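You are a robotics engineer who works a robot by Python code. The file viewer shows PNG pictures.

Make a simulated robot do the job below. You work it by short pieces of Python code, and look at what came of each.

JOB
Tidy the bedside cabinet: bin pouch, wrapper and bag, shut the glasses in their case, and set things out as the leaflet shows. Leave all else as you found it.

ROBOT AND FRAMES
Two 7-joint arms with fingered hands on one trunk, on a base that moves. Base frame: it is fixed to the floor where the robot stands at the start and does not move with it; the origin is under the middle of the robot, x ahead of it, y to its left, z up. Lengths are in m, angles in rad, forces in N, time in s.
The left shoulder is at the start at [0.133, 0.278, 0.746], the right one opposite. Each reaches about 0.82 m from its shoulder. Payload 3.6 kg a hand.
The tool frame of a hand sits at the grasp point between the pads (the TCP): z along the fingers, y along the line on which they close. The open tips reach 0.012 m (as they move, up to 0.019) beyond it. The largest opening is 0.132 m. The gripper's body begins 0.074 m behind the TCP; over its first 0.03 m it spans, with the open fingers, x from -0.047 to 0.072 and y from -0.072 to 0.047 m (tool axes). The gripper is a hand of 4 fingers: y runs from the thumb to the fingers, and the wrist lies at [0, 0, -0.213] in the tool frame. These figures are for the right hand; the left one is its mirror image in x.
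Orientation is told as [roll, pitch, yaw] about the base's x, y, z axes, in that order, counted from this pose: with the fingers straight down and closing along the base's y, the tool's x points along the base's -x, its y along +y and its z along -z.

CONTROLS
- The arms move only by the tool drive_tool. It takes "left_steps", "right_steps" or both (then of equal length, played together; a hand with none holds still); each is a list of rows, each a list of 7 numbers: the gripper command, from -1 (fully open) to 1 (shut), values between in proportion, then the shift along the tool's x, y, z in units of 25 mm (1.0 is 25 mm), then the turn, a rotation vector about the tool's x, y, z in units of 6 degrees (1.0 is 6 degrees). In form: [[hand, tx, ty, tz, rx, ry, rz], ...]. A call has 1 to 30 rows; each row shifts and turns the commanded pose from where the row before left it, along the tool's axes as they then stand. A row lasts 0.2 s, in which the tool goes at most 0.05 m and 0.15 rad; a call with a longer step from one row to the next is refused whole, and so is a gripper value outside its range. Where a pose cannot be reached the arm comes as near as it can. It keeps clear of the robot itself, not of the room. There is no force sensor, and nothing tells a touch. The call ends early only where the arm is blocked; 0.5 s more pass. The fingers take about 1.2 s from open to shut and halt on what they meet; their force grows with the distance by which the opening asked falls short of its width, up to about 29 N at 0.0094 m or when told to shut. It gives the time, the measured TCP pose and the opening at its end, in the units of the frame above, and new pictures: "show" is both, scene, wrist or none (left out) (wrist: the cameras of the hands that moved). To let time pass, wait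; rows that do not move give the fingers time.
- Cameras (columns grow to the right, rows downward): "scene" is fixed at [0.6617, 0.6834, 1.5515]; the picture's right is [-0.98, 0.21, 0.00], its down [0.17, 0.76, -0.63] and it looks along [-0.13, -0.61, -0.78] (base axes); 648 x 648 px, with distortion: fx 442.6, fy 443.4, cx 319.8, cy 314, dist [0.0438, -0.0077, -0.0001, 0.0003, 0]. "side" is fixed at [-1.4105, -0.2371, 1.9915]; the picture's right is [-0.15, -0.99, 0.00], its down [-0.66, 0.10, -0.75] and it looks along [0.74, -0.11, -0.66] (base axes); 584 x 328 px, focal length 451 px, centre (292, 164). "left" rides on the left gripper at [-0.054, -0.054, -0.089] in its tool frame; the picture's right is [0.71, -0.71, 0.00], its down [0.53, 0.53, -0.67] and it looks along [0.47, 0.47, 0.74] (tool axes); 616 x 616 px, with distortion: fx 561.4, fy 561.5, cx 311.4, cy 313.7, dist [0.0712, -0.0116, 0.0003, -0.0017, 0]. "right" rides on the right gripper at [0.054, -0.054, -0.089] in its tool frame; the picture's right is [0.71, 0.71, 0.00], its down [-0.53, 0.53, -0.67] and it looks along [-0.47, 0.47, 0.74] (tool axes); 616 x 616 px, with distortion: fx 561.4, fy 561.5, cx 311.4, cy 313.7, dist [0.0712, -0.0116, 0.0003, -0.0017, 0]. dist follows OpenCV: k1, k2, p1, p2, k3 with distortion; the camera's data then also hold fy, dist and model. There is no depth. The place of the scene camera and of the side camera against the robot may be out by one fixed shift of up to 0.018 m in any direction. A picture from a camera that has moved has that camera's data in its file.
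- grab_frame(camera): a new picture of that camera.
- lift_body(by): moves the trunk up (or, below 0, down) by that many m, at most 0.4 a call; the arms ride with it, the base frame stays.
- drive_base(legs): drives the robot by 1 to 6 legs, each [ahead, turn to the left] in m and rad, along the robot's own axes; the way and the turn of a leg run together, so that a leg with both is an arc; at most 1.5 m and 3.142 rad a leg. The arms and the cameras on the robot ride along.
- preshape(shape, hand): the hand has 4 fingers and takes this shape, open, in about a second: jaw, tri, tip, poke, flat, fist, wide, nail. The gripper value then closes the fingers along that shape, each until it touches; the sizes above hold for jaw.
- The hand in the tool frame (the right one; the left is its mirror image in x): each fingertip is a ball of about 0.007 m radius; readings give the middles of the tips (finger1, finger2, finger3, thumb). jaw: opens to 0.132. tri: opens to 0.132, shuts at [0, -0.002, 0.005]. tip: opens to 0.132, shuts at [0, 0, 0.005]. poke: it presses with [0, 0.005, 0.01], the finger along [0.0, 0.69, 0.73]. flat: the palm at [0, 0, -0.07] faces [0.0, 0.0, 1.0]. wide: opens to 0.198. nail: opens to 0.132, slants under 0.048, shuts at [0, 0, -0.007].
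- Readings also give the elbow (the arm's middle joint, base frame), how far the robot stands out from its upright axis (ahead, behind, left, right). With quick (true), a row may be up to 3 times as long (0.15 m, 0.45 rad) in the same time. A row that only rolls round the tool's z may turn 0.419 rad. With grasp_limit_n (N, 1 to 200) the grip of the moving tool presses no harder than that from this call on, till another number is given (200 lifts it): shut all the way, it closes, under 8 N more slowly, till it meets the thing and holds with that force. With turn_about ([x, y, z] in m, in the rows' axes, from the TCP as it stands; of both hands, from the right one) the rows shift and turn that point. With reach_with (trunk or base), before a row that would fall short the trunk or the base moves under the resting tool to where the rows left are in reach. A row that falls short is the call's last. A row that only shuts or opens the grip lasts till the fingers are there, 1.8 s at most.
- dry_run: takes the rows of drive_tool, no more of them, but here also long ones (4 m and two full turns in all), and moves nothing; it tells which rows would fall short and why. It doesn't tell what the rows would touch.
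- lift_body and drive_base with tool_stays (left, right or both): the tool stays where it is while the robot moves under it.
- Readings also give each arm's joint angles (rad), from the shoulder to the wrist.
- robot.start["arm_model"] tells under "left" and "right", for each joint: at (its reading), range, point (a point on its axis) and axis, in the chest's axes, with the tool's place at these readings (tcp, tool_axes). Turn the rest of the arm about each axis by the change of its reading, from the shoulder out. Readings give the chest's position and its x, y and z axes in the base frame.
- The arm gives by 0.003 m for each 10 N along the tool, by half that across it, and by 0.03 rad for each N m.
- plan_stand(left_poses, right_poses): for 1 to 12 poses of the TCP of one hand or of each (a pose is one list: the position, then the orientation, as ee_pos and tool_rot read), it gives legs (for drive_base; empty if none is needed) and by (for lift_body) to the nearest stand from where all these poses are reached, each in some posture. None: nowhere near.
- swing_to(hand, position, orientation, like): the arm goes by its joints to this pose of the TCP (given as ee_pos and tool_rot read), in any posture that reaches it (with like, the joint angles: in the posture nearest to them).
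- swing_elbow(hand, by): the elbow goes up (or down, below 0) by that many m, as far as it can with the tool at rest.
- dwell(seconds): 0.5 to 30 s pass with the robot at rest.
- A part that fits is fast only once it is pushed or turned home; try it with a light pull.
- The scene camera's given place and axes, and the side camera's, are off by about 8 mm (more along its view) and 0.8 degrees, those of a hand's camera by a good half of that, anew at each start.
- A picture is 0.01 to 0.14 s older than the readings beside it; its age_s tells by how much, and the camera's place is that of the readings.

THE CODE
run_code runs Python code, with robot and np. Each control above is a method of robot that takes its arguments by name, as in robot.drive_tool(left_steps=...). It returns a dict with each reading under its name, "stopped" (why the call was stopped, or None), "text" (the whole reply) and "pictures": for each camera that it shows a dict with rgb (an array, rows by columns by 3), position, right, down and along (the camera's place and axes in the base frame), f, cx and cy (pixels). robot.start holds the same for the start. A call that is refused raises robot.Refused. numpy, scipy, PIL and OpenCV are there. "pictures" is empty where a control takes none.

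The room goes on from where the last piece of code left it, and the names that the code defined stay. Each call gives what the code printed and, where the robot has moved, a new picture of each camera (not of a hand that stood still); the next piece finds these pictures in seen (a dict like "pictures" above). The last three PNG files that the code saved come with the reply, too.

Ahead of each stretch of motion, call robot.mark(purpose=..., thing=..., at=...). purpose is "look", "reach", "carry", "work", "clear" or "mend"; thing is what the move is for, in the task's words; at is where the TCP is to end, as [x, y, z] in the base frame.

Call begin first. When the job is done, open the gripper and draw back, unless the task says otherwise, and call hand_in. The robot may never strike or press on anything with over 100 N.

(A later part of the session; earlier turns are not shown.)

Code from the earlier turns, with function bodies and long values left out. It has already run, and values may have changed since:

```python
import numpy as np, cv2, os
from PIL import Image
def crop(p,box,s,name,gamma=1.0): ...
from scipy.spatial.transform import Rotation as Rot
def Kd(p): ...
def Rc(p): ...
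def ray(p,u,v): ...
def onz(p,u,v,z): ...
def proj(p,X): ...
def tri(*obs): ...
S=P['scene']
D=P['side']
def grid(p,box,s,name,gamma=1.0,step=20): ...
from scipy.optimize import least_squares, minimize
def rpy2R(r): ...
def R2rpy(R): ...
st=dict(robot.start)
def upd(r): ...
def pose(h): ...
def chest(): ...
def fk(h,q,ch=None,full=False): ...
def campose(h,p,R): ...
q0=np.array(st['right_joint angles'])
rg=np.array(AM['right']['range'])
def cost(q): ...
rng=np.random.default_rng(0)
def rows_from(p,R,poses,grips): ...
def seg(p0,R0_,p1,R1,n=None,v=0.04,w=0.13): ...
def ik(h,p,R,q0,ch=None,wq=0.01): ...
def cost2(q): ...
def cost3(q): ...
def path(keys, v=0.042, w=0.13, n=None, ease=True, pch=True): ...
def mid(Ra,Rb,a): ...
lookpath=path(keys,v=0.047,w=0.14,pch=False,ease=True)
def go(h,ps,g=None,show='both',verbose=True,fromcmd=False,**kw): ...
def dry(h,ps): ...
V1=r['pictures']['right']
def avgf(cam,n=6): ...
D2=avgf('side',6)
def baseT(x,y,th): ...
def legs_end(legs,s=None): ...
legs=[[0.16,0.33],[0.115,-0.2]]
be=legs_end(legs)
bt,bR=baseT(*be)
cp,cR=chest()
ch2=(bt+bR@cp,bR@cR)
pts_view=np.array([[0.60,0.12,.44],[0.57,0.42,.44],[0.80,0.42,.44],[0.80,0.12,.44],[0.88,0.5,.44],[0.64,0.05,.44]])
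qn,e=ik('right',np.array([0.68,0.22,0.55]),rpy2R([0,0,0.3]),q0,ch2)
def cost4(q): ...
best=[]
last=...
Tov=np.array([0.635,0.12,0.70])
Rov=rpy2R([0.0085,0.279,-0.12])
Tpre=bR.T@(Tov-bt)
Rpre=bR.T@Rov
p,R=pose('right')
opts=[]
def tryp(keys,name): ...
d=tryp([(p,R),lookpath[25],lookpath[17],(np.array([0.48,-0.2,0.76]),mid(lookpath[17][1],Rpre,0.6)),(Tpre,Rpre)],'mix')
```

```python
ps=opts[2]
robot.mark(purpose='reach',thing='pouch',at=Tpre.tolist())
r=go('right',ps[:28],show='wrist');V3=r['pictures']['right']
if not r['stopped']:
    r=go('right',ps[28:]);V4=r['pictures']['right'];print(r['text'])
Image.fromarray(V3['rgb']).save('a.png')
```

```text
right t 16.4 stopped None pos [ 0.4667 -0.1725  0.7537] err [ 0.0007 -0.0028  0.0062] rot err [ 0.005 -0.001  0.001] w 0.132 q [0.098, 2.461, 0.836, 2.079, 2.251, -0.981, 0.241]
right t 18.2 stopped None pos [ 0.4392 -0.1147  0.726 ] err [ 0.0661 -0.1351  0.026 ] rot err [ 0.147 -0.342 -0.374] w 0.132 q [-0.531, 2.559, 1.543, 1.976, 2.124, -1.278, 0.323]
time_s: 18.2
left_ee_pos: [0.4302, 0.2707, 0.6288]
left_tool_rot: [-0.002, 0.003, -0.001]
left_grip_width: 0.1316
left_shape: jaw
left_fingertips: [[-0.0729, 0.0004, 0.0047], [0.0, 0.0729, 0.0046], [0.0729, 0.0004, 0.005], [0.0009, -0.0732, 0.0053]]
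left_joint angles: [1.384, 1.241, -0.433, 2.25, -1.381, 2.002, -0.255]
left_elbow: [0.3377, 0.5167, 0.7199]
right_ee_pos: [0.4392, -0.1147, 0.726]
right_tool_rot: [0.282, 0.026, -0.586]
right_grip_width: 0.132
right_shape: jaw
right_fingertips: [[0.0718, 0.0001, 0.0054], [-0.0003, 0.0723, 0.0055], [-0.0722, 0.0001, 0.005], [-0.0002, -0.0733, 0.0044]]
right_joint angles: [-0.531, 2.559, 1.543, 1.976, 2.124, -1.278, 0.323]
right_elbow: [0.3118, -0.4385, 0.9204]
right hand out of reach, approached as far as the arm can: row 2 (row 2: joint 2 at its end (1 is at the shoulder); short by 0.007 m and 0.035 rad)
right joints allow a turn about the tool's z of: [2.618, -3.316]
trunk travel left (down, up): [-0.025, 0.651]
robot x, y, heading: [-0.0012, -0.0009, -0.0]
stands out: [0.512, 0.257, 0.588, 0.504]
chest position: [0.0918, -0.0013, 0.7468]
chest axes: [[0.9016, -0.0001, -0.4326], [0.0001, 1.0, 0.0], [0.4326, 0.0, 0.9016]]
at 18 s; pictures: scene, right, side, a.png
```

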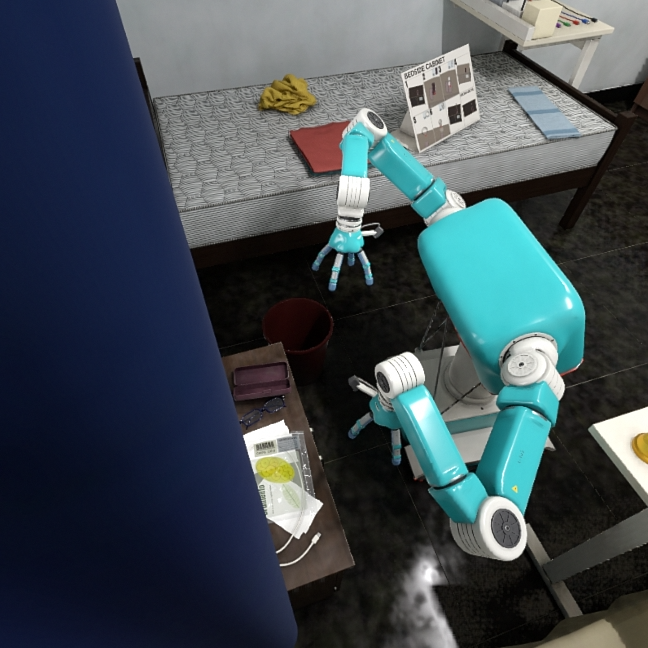

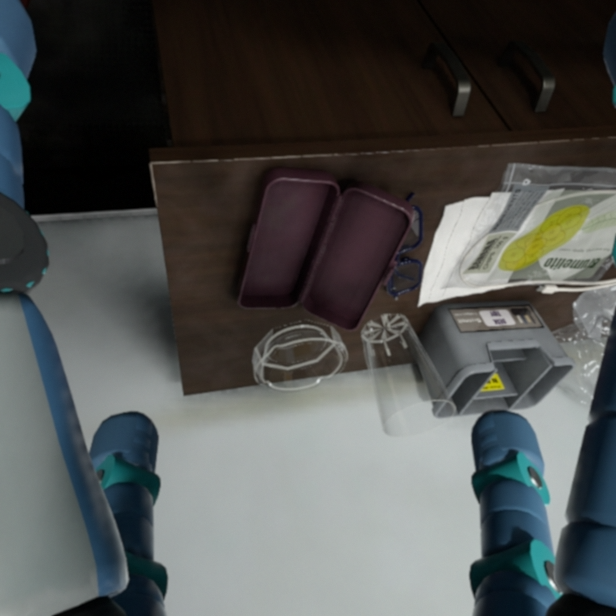

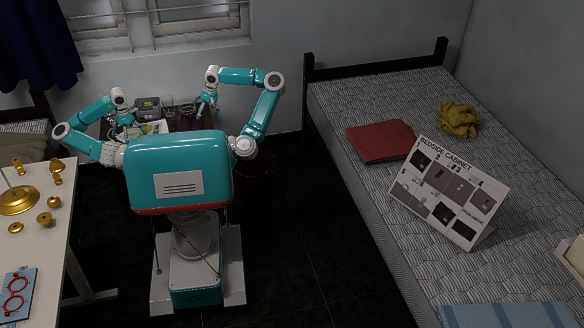

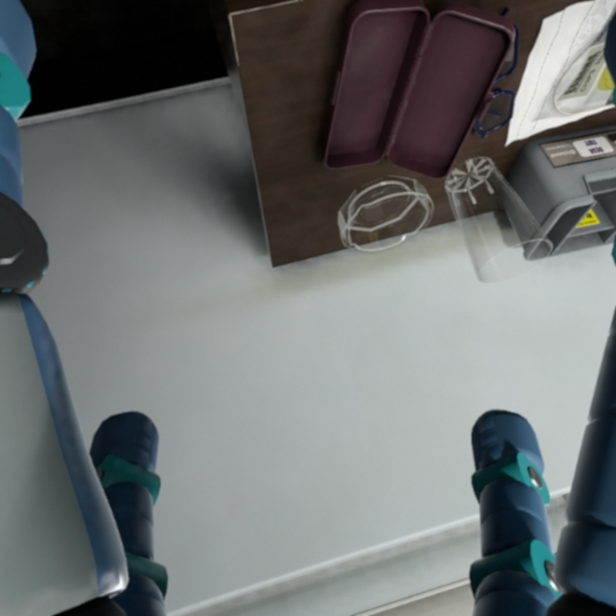

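```python
V4=avgf('right',5)
p,R=pose('right');qc=np.array(st['right_joint angles'])
def jac(h,q,ch=None):
    T,RR=fk(h,q,ch);J=np.zeros((6,7))
    for i in range(7):
        dq=np.zeros(7);dq[i]=1e-5;T2,R2=fk(h,q+dq,ch);J[:3,i]=(T2-T)/1e-5;J[3:,i]=Rot.from_matrix(R2@RR.T).as_rotvec()/1e-5
    return J
T0,RR0=fk('right',qc)
for sg in (1,-1):
    q=qc.copy();nprev=None
    for i in range(120):
        J=jac('right',q);nn=np.linalg.svd(J)[2][-1]
        if nprev is None: nn=nn*np.sign(nn[0])*sg
        elif nn@nprev<0: nn=-nn
        nprev=nn;q=q+0.05*nn
        T,RR=fk('right',q);q=q+np.linalg.pinv(jac('right',q))@np.r_[T0-T,Rot.from_matrix(RR0@RR.T).as_rotvec()]
        if i%8==7: print(sg,q.round(2),fk('right',q,full=True)[2][3],'ok' if np.all((q>rg[:,0])&(q<rg[:,1])) else 'LIM')
grid(V4,(380,140,616,440),4,'a.png',0.9)
```

```text
1 [-0.31  2.58  1.28  1.98  2.25 -1.16  0.23] [ 0.287  -0.4299  0.9511] LIM
1 [-0.1   2.64  1.02  1.98  2.4  -1.05  0.12] [ 0.2632 -0.4135  0.9795] LIM
1 [ 0.08  2.73  0.79  1.99  2.59 -0.95 -0.03] [ 0.2378 -0.3895  1.0053] LIM
1 [ 0.22  2.85  0.6   2.    2.81 -0.88 -0.22] [ 0.2125 -0.3582  1.026 ] LIM
1 [ 0.31  2.99  0.44  2.    3.05 -0.84 -0.44] [ 0.1894 -0.3216  1.04  ] LIM
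1 [ 0.38  3.13  0.3   2.01  3.29 -0.85 -0.67] [ 0.1691 -0.2806  1.0467] LIM
1 [ 0.42  3.3   0.17  2.01  3.54 -0.9  -0.89] [ 0.1523 -0.235   1.0454] LIM
1 [ 0.44  3.48  0.04  2.01  3.78 -0.99 -1.1 ] [ 0.14   -0.1844  1.0342] LIM
1 [ 0.44  3.68 -0.11  2.01  3.99 -1.14 -1.29] [ 0.1347 -0.131   1.011 ] LIM
1 [ 0.39  3.89 -0.27  2.01  4.16 -1.32 -1.43] [ 0.1385 -0.0806  0.9756] LIM
1 [ 0.3   4.08 -0.47  2.    4.31 -1.52 -1.53] [ 0.1516 -0.0403  0.9319] LIM
1 [ 0.14  4.24 -0.71  1.99  4.42 -1.71 -1.6 ] [ 0.1705 -0.0144  0.8873] LIM
1 [-0.06  4.35 -0.97  1.99  4.52 -1.88 -1.64] [ 0.1907 -0.0015  0.8479] LIM
1 [-0.28  4.41 -1.25  1.98  4.61 -2.02 -1.66] [0.21   0.0024 0.8145] LIM
1 [-0.52  4.43 -1.53  1.98  4.7  -2.15 -1.67] [0.2286 0.0004 0.7852] LIM
-1 [-0.76  2.57  1.81  1.98  2.01 -1.4   0.39] [ 0.3294 -0.4431  0.8886] LIM
-1 [-0.98  2.63  2.08  1.98  1.9  -1.55  0.45] [ 0.3495 -0.4399  0.8522] LIM
-1 [-1.18  2.72  2.34  1.99  1.79 -1.72  0.5 ] [ 0.3689 -0.4276  0.8103] LIM
-1 [-1.35  2.87  2.57  2.    1.68 -1.92  0.54] [ 0.3857 -0.4024  0.764 ] LIM
-1 [-1.46  3.06  2.78  2.01  1.55 -2.15  0.55] [ 0.3967 -0.3625  0.7184] LIM
-1 [-1.53  3.27  2.95  2.01  1.39 -2.38  0.52] [ 0.3988 -0.3107  0.6811] LIM
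-1 [-1.55  3.48  3.1   2.01  1.19 -2.59  0.42] [ 0.3923 -0.2565  0.6579] LIM
-1 [-1.55  3.63  3.21  2.01  0.94 -2.74  0.24] [ 0.382  -0.2126  0.6485] LIM
-1 [-1.54  3.74  3.29  2.01  0.65 -2.83  0.01] [ 0.3726 -0.1827  0.6466] LIM
-1 [-1.52  3.82  3.36  2.01  0.36 -2.87 -0.25] [ 0.3646 -0.1614  0.6476] LIM
-1 [-1.5   3.88  3.41  2.01  0.07 -2.88 -0.51] [ 0.3572 -0.144   0.6499] LIM
-1 [-1.48  3.94  3.46  2.01 -0.22 -2.88 -0.77] [ 0.3496 -0.1277  0.6533] LIM
-1 [-1.45  4.01  3.53  2.01 -0.51 -2.85 -1.03] [ 0.3406 -0.1102  0.6586] LIM
-1 [-1.4   4.09  3.62  2.   -0.79 -2.79 -1.27] [ 0.3283 -0.0893  0.6675] LIM
-1 [-1.31  4.19  3.76  2.   -1.05 -2.69 -1.47] [ 0.3105 -0.0633  0.6831] LIM
at 18 s; pictures: a.png
```

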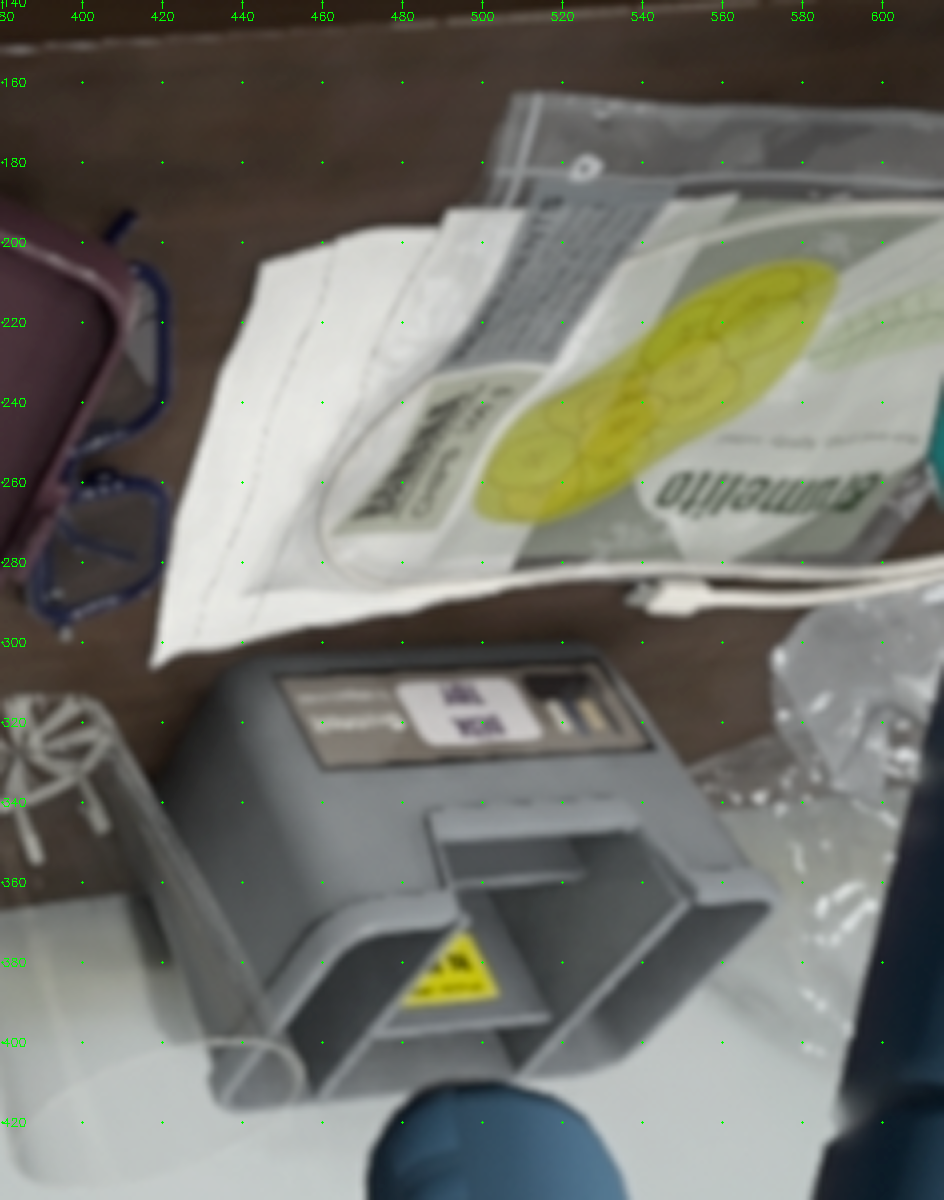

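```python
ql,e=ik('right',Tpre,Rpre,np.array([2.0435,0.4742,-0.8768,1.7525,1.9726,-1.8418,0.5299]));print(ql,e)
robot.mark(purpose='reach',thing='pouch',at=Tpre.tolist())
try:
    r=upd(robot.swing_to(hand='right',position=Tpre.tolist(),orientation=R2rpy(Rpre).tolist(),like=ql.tolist()));print(r['text'])
except robot.Refused as e: print('refused',e)
```

```text
[ 2.0434  0.4748 -0.8785  1.7465  1.9674 -1.8441  0.5209] 8.396504560143922e-07
refused it found no way there; nothing moved
at 18 s; pictures: scene, side
```

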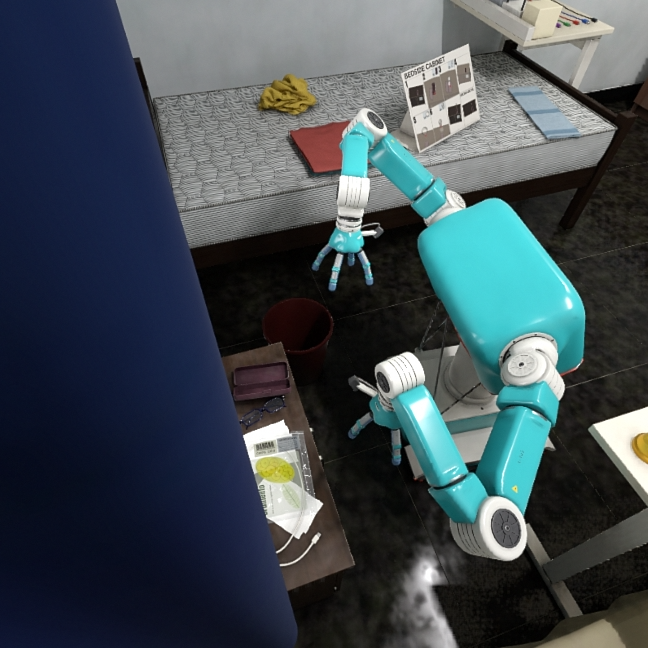

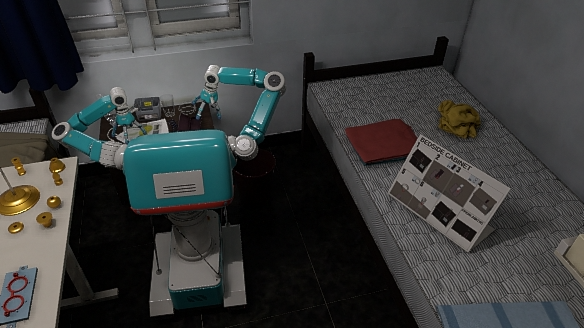

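```python
qc=np.array(st['right_joint angles'])
for a in np.linspace(0,1,11):
    T,RR,pts=fk('right',qc+(ql-qc)*a,full=True);print(round(a,1),(qc+(ql-qc)*a).round(2),T,R2rpy(RR).round(2),pts[3],pts[5])
def dev(qa,qb,ch=None):
    Ts=np.array([fk('right',qa+(qb-qa)*a,ch)[0] for a in np.linspace(0,1,15)]);A,B=Ts[0],Ts[-1];u=(B-A);L=u@u
    t=np.clip((Ts-A)@u/L,0,1);return np.linalg.norm(Ts-A-t[:,None]*u,axis=1).max(),min(A[2],B[2])-Ts[:,2].min(),np.linalg.norm(np.diff(Ts,axis=0),axis=1).sum(),Ts[:,2].min()
def c5(qm):
    a=dev(qc,qm);b=dev(qm,ql)
    return a[2]+b[2]+20*(max(0,a[0]-0.1)+max(0,b[0]-0.1)+max(0,a[1]-0.02)+max(0,b[1]-0.02)+max(0,0.66-min(a[3],b[3])))+0.05*np.sum((qm-(qc+ql)/2)**2)+10*np.sum(np.maximum(0,rg[:,0]+.1-qm)+np.maximum(0,qm-rg[:,1]+.1))
s=minimize(c5,(qc+ql)/2,method='Powell',options=dict(maxfev=900));qm=s.x;print(s.fun,qm,dev(qc,qm),dev(qm,ql));T,RR,pts=fk('right',qm,full=True);print(T,R2rpy(RR),pts[3],pts[5])
```

```text
0.0 [-0.53  2.56  1.54  1.98  2.12 -1.28  0.32] [ 0.4395 -0.1168  0.7288] [ 0.28  0.02 -0.59] [ 0.3088 -0.4395  0.9211] [ 0.4108 -0.1689  0.9332]
0.1 [-0.27  2.35  1.3   1.95  2.11 -1.33  0.34] [ 0.4743 -0.2094  0.7724] [ 0.36 -0.05 -0.85] [ 0.2519 -0.4883  0.9286] [ 0.4118 -0.2509  0.9716]
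0.2 [-0.02  2.14  1.06  1.93  2.09 -1.39  0.36] [ 0.483  -0.2953  0.7989] [ 0.45  0.   -1.08] [ 0.2049 -0.5327  0.9044] [ 0.4021 -0.3393  0.9908]
0.3 [ 0.24  1.93  0.82  1.91  2.08 -1.45  0.38] [ 0.4815 -0.3577  0.7967] [ 0.5   0.15 -1.22] [ 0.1799 -0.5668  0.8551] [ 0.3945 -0.419   0.981 ]
0.4 [ 0.5   1.73  0.57  1.88  2.06 -1.5   0.4 ] [ 0.4844 -0.3824  0.771 ] [ 0.51  0.34 -1.26] [ 0.1844 -0.5845  0.793 ] [ 0.4034 -0.4728  0.9458]
0.5 [ 0.76  1.52  0.33  1.86  2.05 -1.56  0.42] [ 0.4961 -0.3625  0.738 ] [ 0.49  0.52 -1.21] [ 0.2187 -0.5808  0.7336] [ 0.4349 -0.4854  0.9007]
0.6 [ 1.01  1.31  0.09  1.84  2.03 -1.62  0.44] [ 0.5083 -0.3015  0.7143] [ 0.46  0.65 -1.06] [ 0.2758 -0.553   0.6911] [ 0.4816 -0.4486  0.8658]
0.7 [ 1.27  1.1  -0.15  1.82  2.01 -1.67  0.46] [ 0.5063 -0.2132  0.7066] [ 0.42  0.7  -0.85] [ 0.3424 -0.5018  0.6756] [ 0.5234 -0.3647  0.8551]
0.8 [ 1.53  0.89 -0.39  1.79  2.   -1.73  0.48] [ 0.4798 -0.1178  0.7096] [ 0.34  0.65 -0.62] [ 0.4024 -0.431   0.6903] [ 0.5365 -0.247   0.869 ]
0.9 [ 1.79  0.68 -0.64  1.77  1.98 -1.79  0.5 ] [ 0.4305 -0.0354  0.7108] [ 0.21  0.51 -0.42] [ 0.4411 -0.3474  0.7308] [ 0.5049 -0.1164  0.893 ]
1.0 [ 2.04  0.47 -0.88  1.75  1.97 -1.84  0.52] [0.3731 0.0204 0.7   ] [ 0.01  0.28 -0.25] [ 0.4486 -0.2593  0.7863] [0.4295 0.0042 0.9046]
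0.41692480981287483 [ 0.5877  1.8408  0.0685  2.394   2.751  -0.4532  0.4222] (np.float64(0.026668972068779676), np.float64(0.0008180459034364818), np.float64(0.09452956226406424), np.float64(0.7280014898631366)) (np.float64(0.016999513231760775), np.float64(0.0), np.float64(0.211827612743002), np.float64(0.7000000005371438))
[ 0.4204 -0.1591  0.7432] [ 0.5275  1.1873 -1.2413] [ 0.1896 -0.578   0.8175] [ 0.3743 -0.3552  0.812 ]
at 18 s; pictures: none, as the robot has not moved
```

```python
qm=np.array([0.62,1.75,0.12,2.33,2.58,-0.72,0.42]);print(dev(qc,qm),dev(qm,ql));T,RR=fk('right',qm);print(T,R2rpy(RR))
robot.mark(purpose='mend',thing='arm posture, on the way to the pouch',at=Tpre.tolist())
try:
    r=upd(robot.swing_to(hand='right',position=T.tolist(),orientation=R2rpy(RR).tolist(),like=qm.tolist()));print(r['stopped'],r['right_ee_pos'],r['right_joint angles'])
    r=upd(robot.swing_to(hand='right',position=Tpre.tolist(),orientation=R2rpy(Rpre).tolist(),like=ql.tolist()));print(r['text'])
except robot.Refused as e: print('refused',e)
```

```text
(np.float64(0.04380765861419716), np.float64(0.0), np.float64(0.14407601342692078), np.float64(0.7288195357665731)) (np.float64(0.027928383590400965), np.float64(0.0), np.float64(0.22649194191561006), np.float64(0.7000000005371438))
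[ 0.4099 -0.1763  0.7352] [ 0.6185  1.0149 -1.002 ]
None [0.4093, -0.1768, 0.7354] [0.627, 1.7, 0.15, 2.33, 2.52, -0.757, 0.485]
time_s: 24.4
left_ee_pos: [0.4303, 0.2708, 0.6283]
left_tool_rot: [-0.002, 0.003, -0.001]
left_grip_width: 0.1316
left_shape: jaw
left_fingertips: [[-0.0729, 0.0004, 0.0047], [0.0, 0.0729, 0.0046], [0.0729, 0.0004, 0.005], [0.0009, -0.0732, 0.0053]]
left_joint angles: [1.388, 1.241, -0.431, 2.25, -1.377, 2.004, -0.255]
left_elbow: [0.3392, 0.5153, 0.7162]
right_ee_pos: [0.3731, 0.0205, 0.6999]
right_tool_rot: [0.003, 0.28, -0.25]
right_grip_width: 0.132
right_shape: jaw
right_fingertips: [[0.0718, 0.0001, 0.0054], [-0.0003, 0.0723, 0.0055], [-0.0722, 0.0001, 0.005], [-0.0002, -0.0733, 0.0044]]
right_joint angles: [2.084, 0.504, -0.925, 1.749, 2.005, -1.805, 0.504]
right_elbow: [0.4484, -0.266, 0.8006]
trunk travel left (down, up): [-0.025, 0.651]
robot x, y, heading: [-0.0012, -0.0009, -0.0]
stands out: [0.511, 0.252, 0.588, 0.346]
chest position: [0.0933, -0.0001, 0.7475]
chest axes: [[0.9008, -0.0001, -0.4342], [0.0001, 1.0, -0.0001], [0.4342, 0.0, 0.9008]]
at 24 s; pictures: scene, right, side
```

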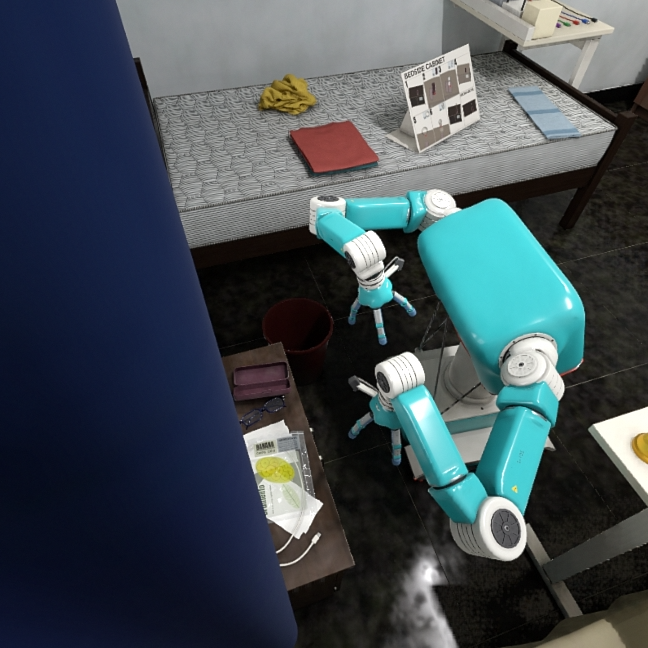

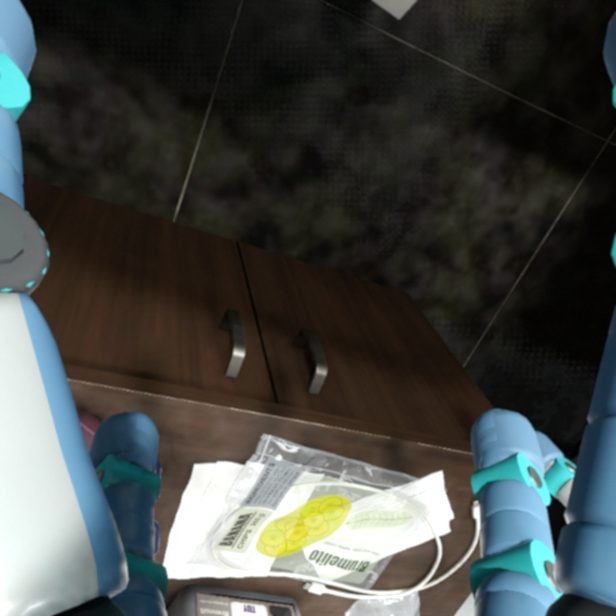

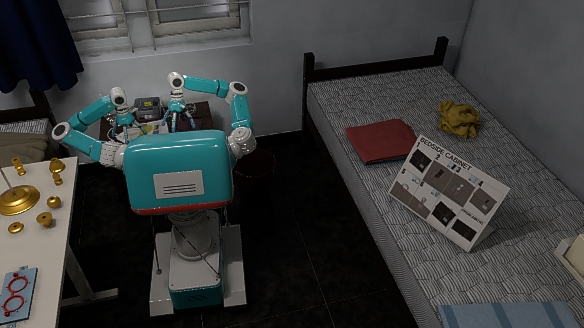

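```python
V5=avgf('right',4);S5=avgf('scene',8);D5=avgf('side',8)
robot.mark(purpose='reach',thing='pouch',at=Tov.tolist())
r=upd(robot.drive_base(legs=legs));print(r['text'])
cmd={h:pose(h) for h in('left','right')}
```

```text
time_s: 27.0
left_ee_pos: [0.6519, 0.3793, 0.6291]
left_tool_rot: [0.0, 0.001, 0.132]
left_grip_width: 0.1316
left_shape: jaw
left_fingertips: [[-0.0729, 0.0004, 0.0047], [0.0, 0.0729, 0.0046], [0.0729, 0.0004, 0.005], [0.0009, -0.0732, 0.0053]]
left_joint angles: [1.389, 1.241, -0.431, 2.25, -1.375, 2.004, -0.251]
left_elbow: [0.5277, 0.6098, 0.7177]
right_ee_pos: [0.6276, 0.1235, 0.6995]
right_tool_rot: [0.005, 0.281, -0.118]
right_grip_width: 0.132
right_shape: jaw
right_fingertips: [[0.0718, 0.0001, 0.0054], [-0.0003, 0.0723, 0.0055], [-0.0722, 0.0001, 0.005], [-0.0002, -0.0733, 0.0044]]
right_joint angles: [2.084, 0.506, -0.923, 1.752, 2.007, -1.803, 0.506]
right_elbow: [0.7395, -0.1489, 0.7967]
trunk travel left (down, up): [-0.024, 0.652]
robot x, y, heading: [0.2612, 0.0573, 0.132]
stands out: [0.511, 0.259, 0.587, 0.346]
chest position: [0.3531, 0.0665, 0.7461]
chest axes: [[0.8929, 0.1197, -0.4341], [-0.1329, 0.9911, 0.0], [0.4302, 0.0577, 0.9009]]
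at 27 s; pictures: scene, right, left, side
```

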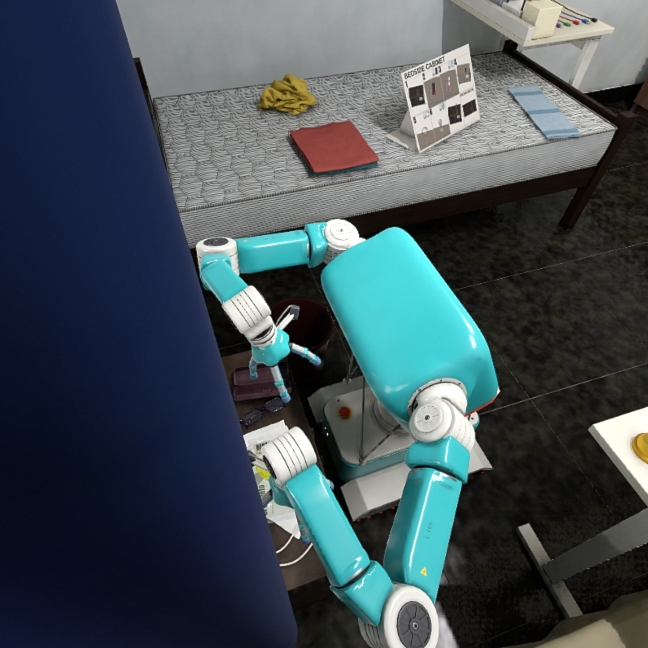

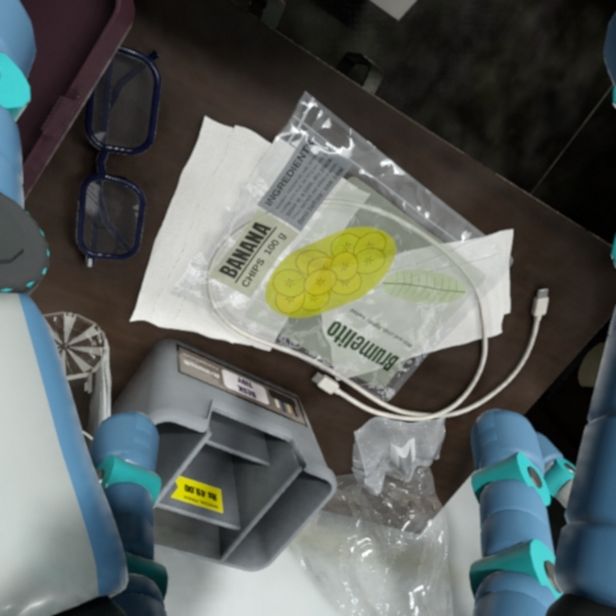

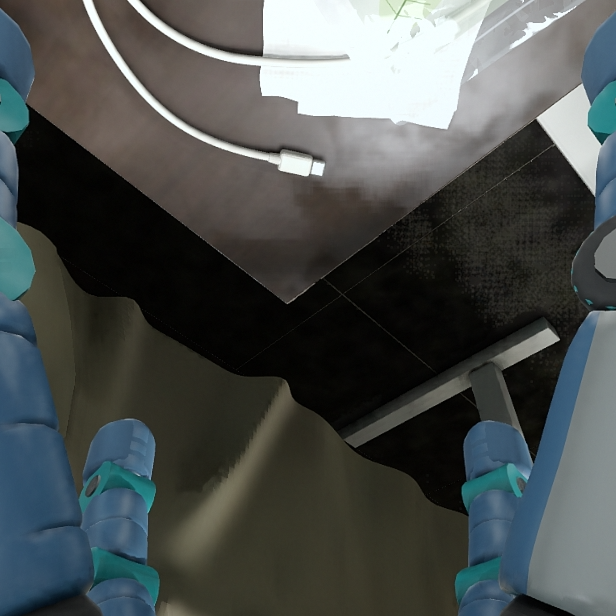

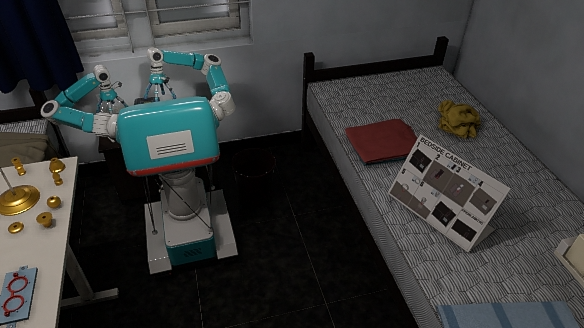

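```python
V6=avgf('right',8);L6=avgf('left',5)
grid(V6,(120,70,400,370),4.5,'a.png',1.1)
grid(V6,(300,160,580,440),4.5,'b.png',1.1)
grid(V6,(270,380,520,616),5,'c.png',1.0)
```

```text
at 27 s; pictures: a.png, b.png, c.png
```

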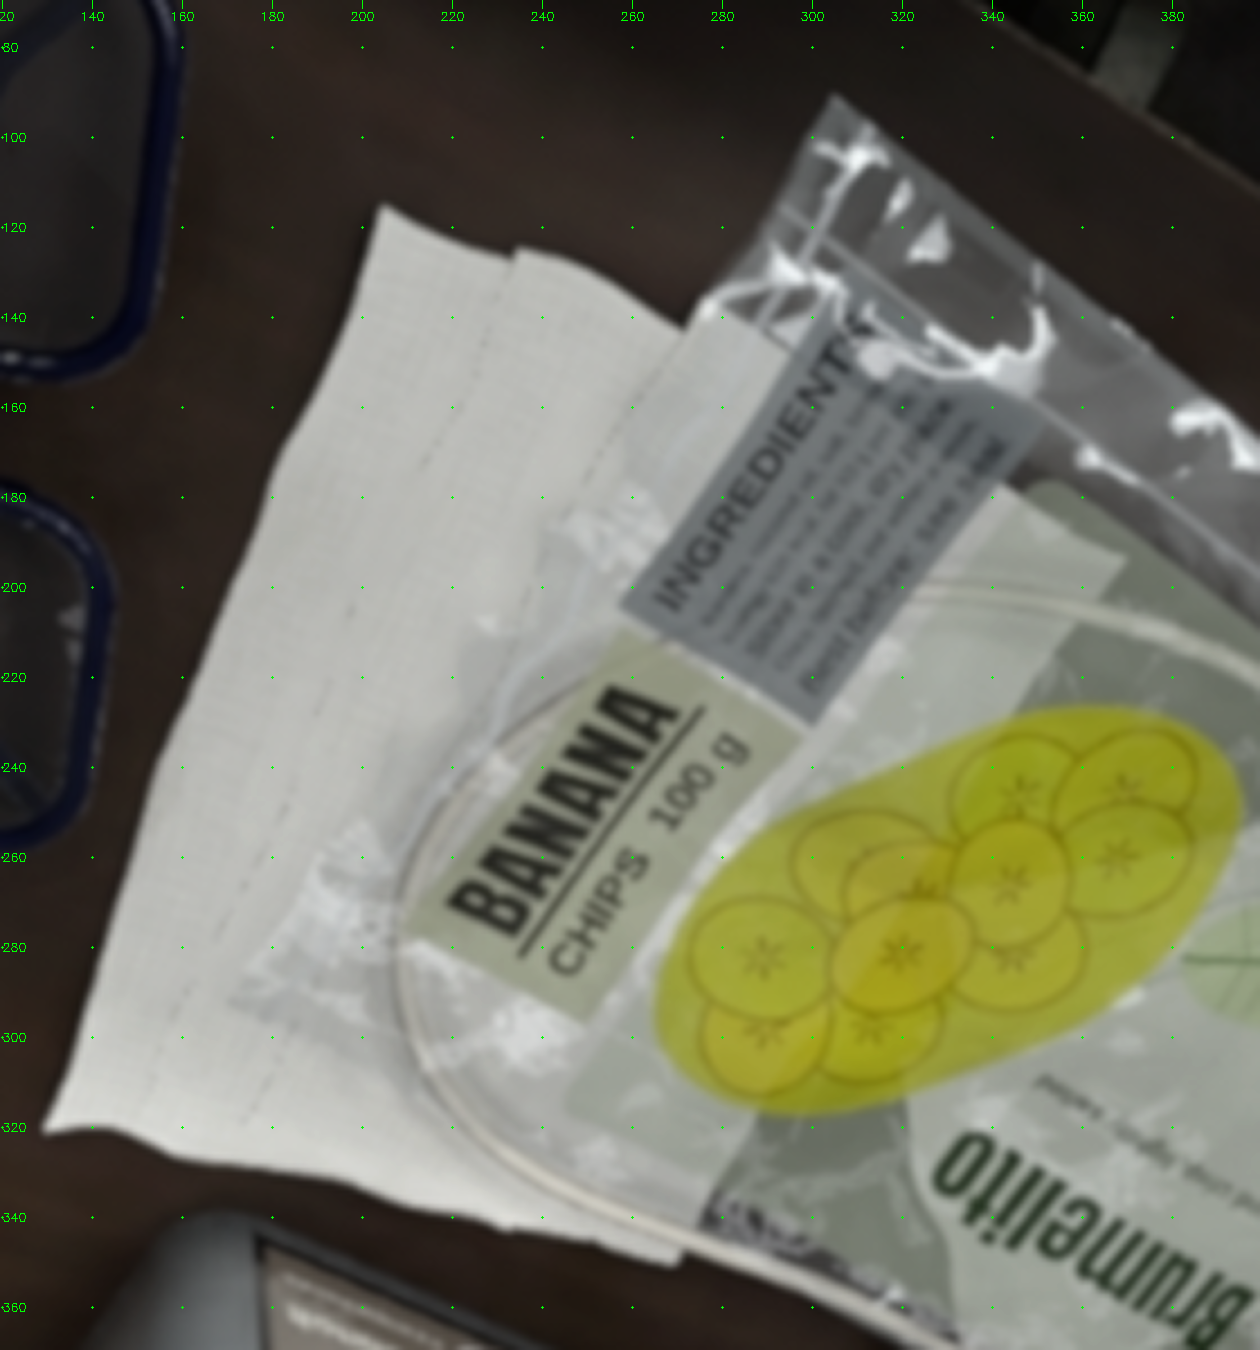

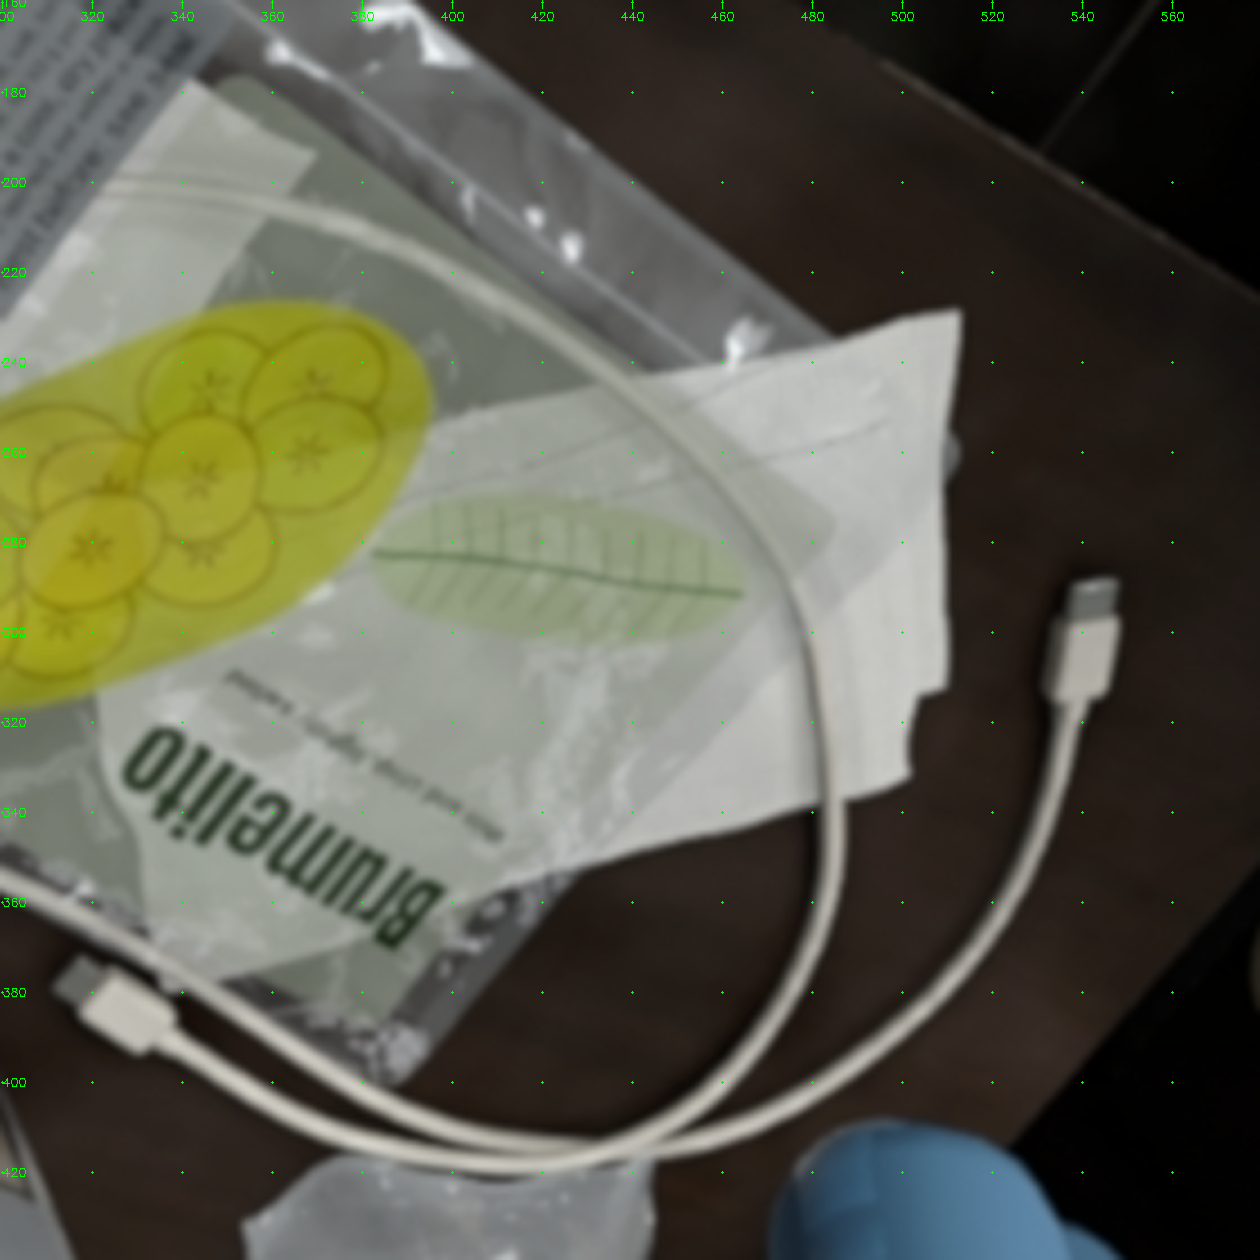

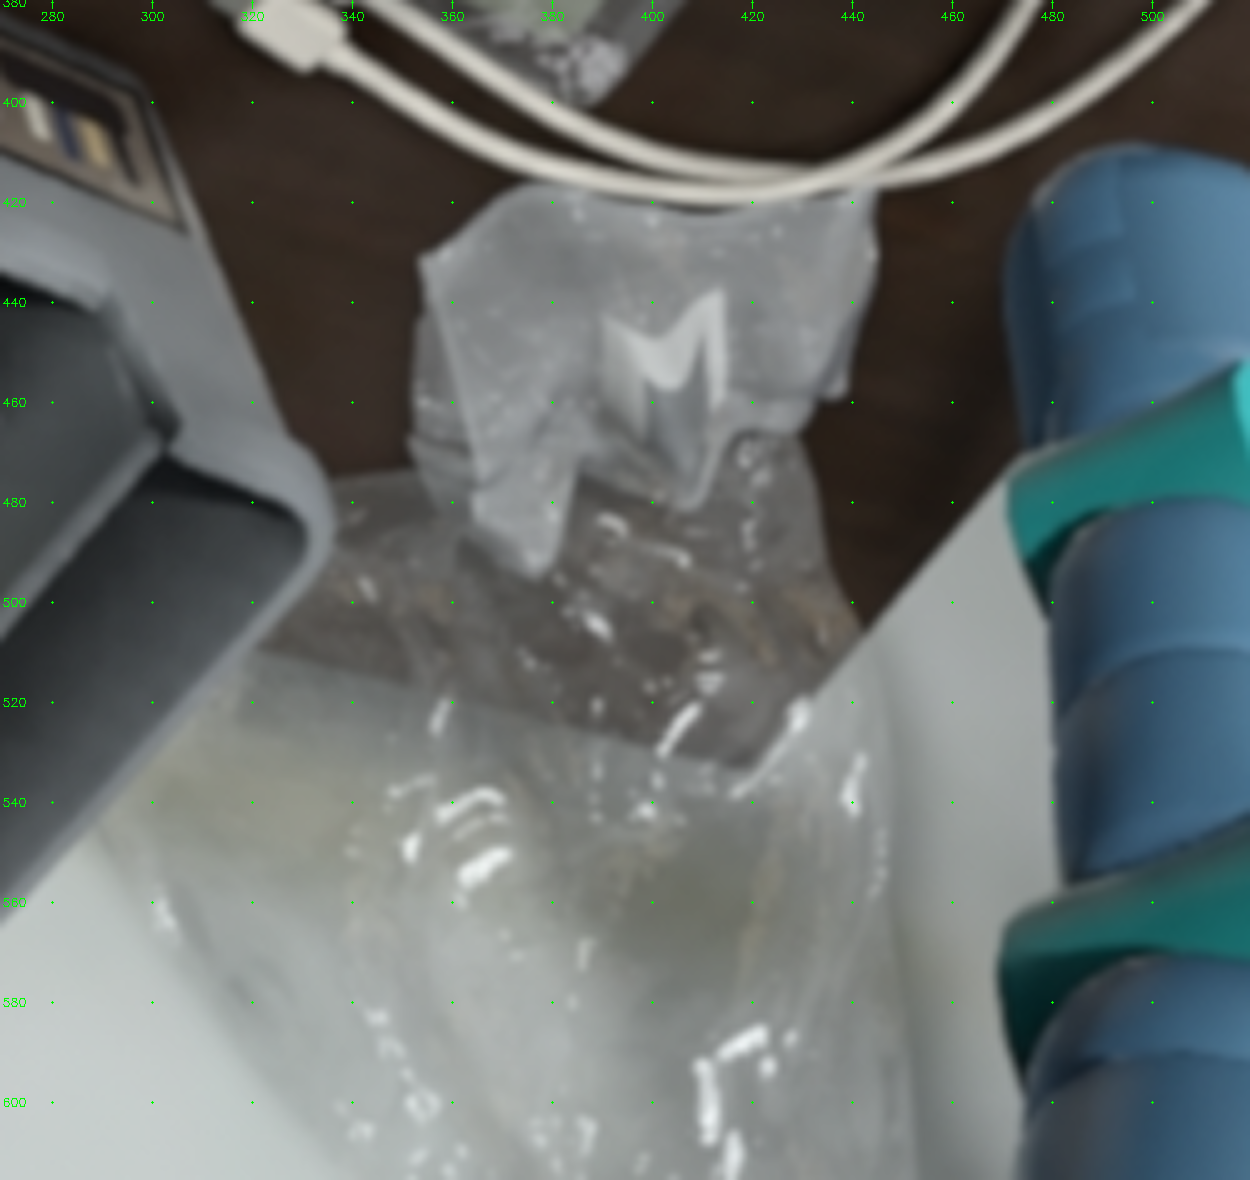

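```python
def ortho(p,z,xr=(0.53,1.0),yr=(-0.16,0.56),res=0.0006,gamma=0.8,gridon=True):
    xs=np.arange(xr[1],xr[0],-res);ys=np.arange(yr[1],yr[0],-res)
    Y,X=np.meshgrid(ys,xs);Pw=np.stack([X,Y,np.full_like(X,z)],-1).reshape(-1,3)
    C=(Pw-np.array(p['position']))@Rc(p);K,d=Kd(p)
    x=C[:,0]/C[:,2];y=C[:,1]/C[:,2];r2=x*x+y*y;k=1+d[0]*r2+d[1]*r2*r2
    u=K[0,0]*(x*k+2*d[2]*x*y+d[3]*(r2+2*x*x))+K[0,2];v=K[1,1]*(y*k+d[2]*(r2+2*y*y)+2*d[3]*x*y)+K[1,2]
    bad=(C[:,2]<0.01)|(r2>1.5);u[bad]=-10
    im=cv2.remap(p['rgb'],u.reshape(X.shape).astype(np.float32),v.reshape(X.shape).astype(np.float32),cv2.INTER_CUBIC)
    im=np.ascontiguousarray((255*(im/255.)**gamma).astype(np.uint8))
    if gridon:
        stp=0.05 if res>0.00035 else 0.02
        for x in np.arange(np.ceil(xr[0]/stp)*stp,xr[1],stp):
            r_=int(round((xr[1]-x)/res));cv2.putText(im,'%.2f'%x,(2,r_+4),0,0.45,(0,255,0),1)
            for y in np.arange(np.ceil(yr[0]/stp)*stp,yr[1],stp):
                c_=int(round((yr[1]-y)/res));cv2.drawMarker(im,(c_,r_),(0,255,0),cv2.MARKER_CROSS,5,1)
        for y in np.arange(np.ceil(yr[0]/stp)*stp,yr[1],stp):
            c_=int(round((yr[1]-y)/res));cv2.putText(im,'%.2f'%y,(c_-16,14),0,0.45,(0,255,0),1)
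    return im
def sv(im,n): Image.fromarray(im).save(n)
sv(ortho(V6,0.44),'a.png');sv(ortho(V4,0.44),'b.png');sv(ortho(V5,0.44),'c.png')
```

```text
at 27 s; pictures: a.png, b.png, c.png
```

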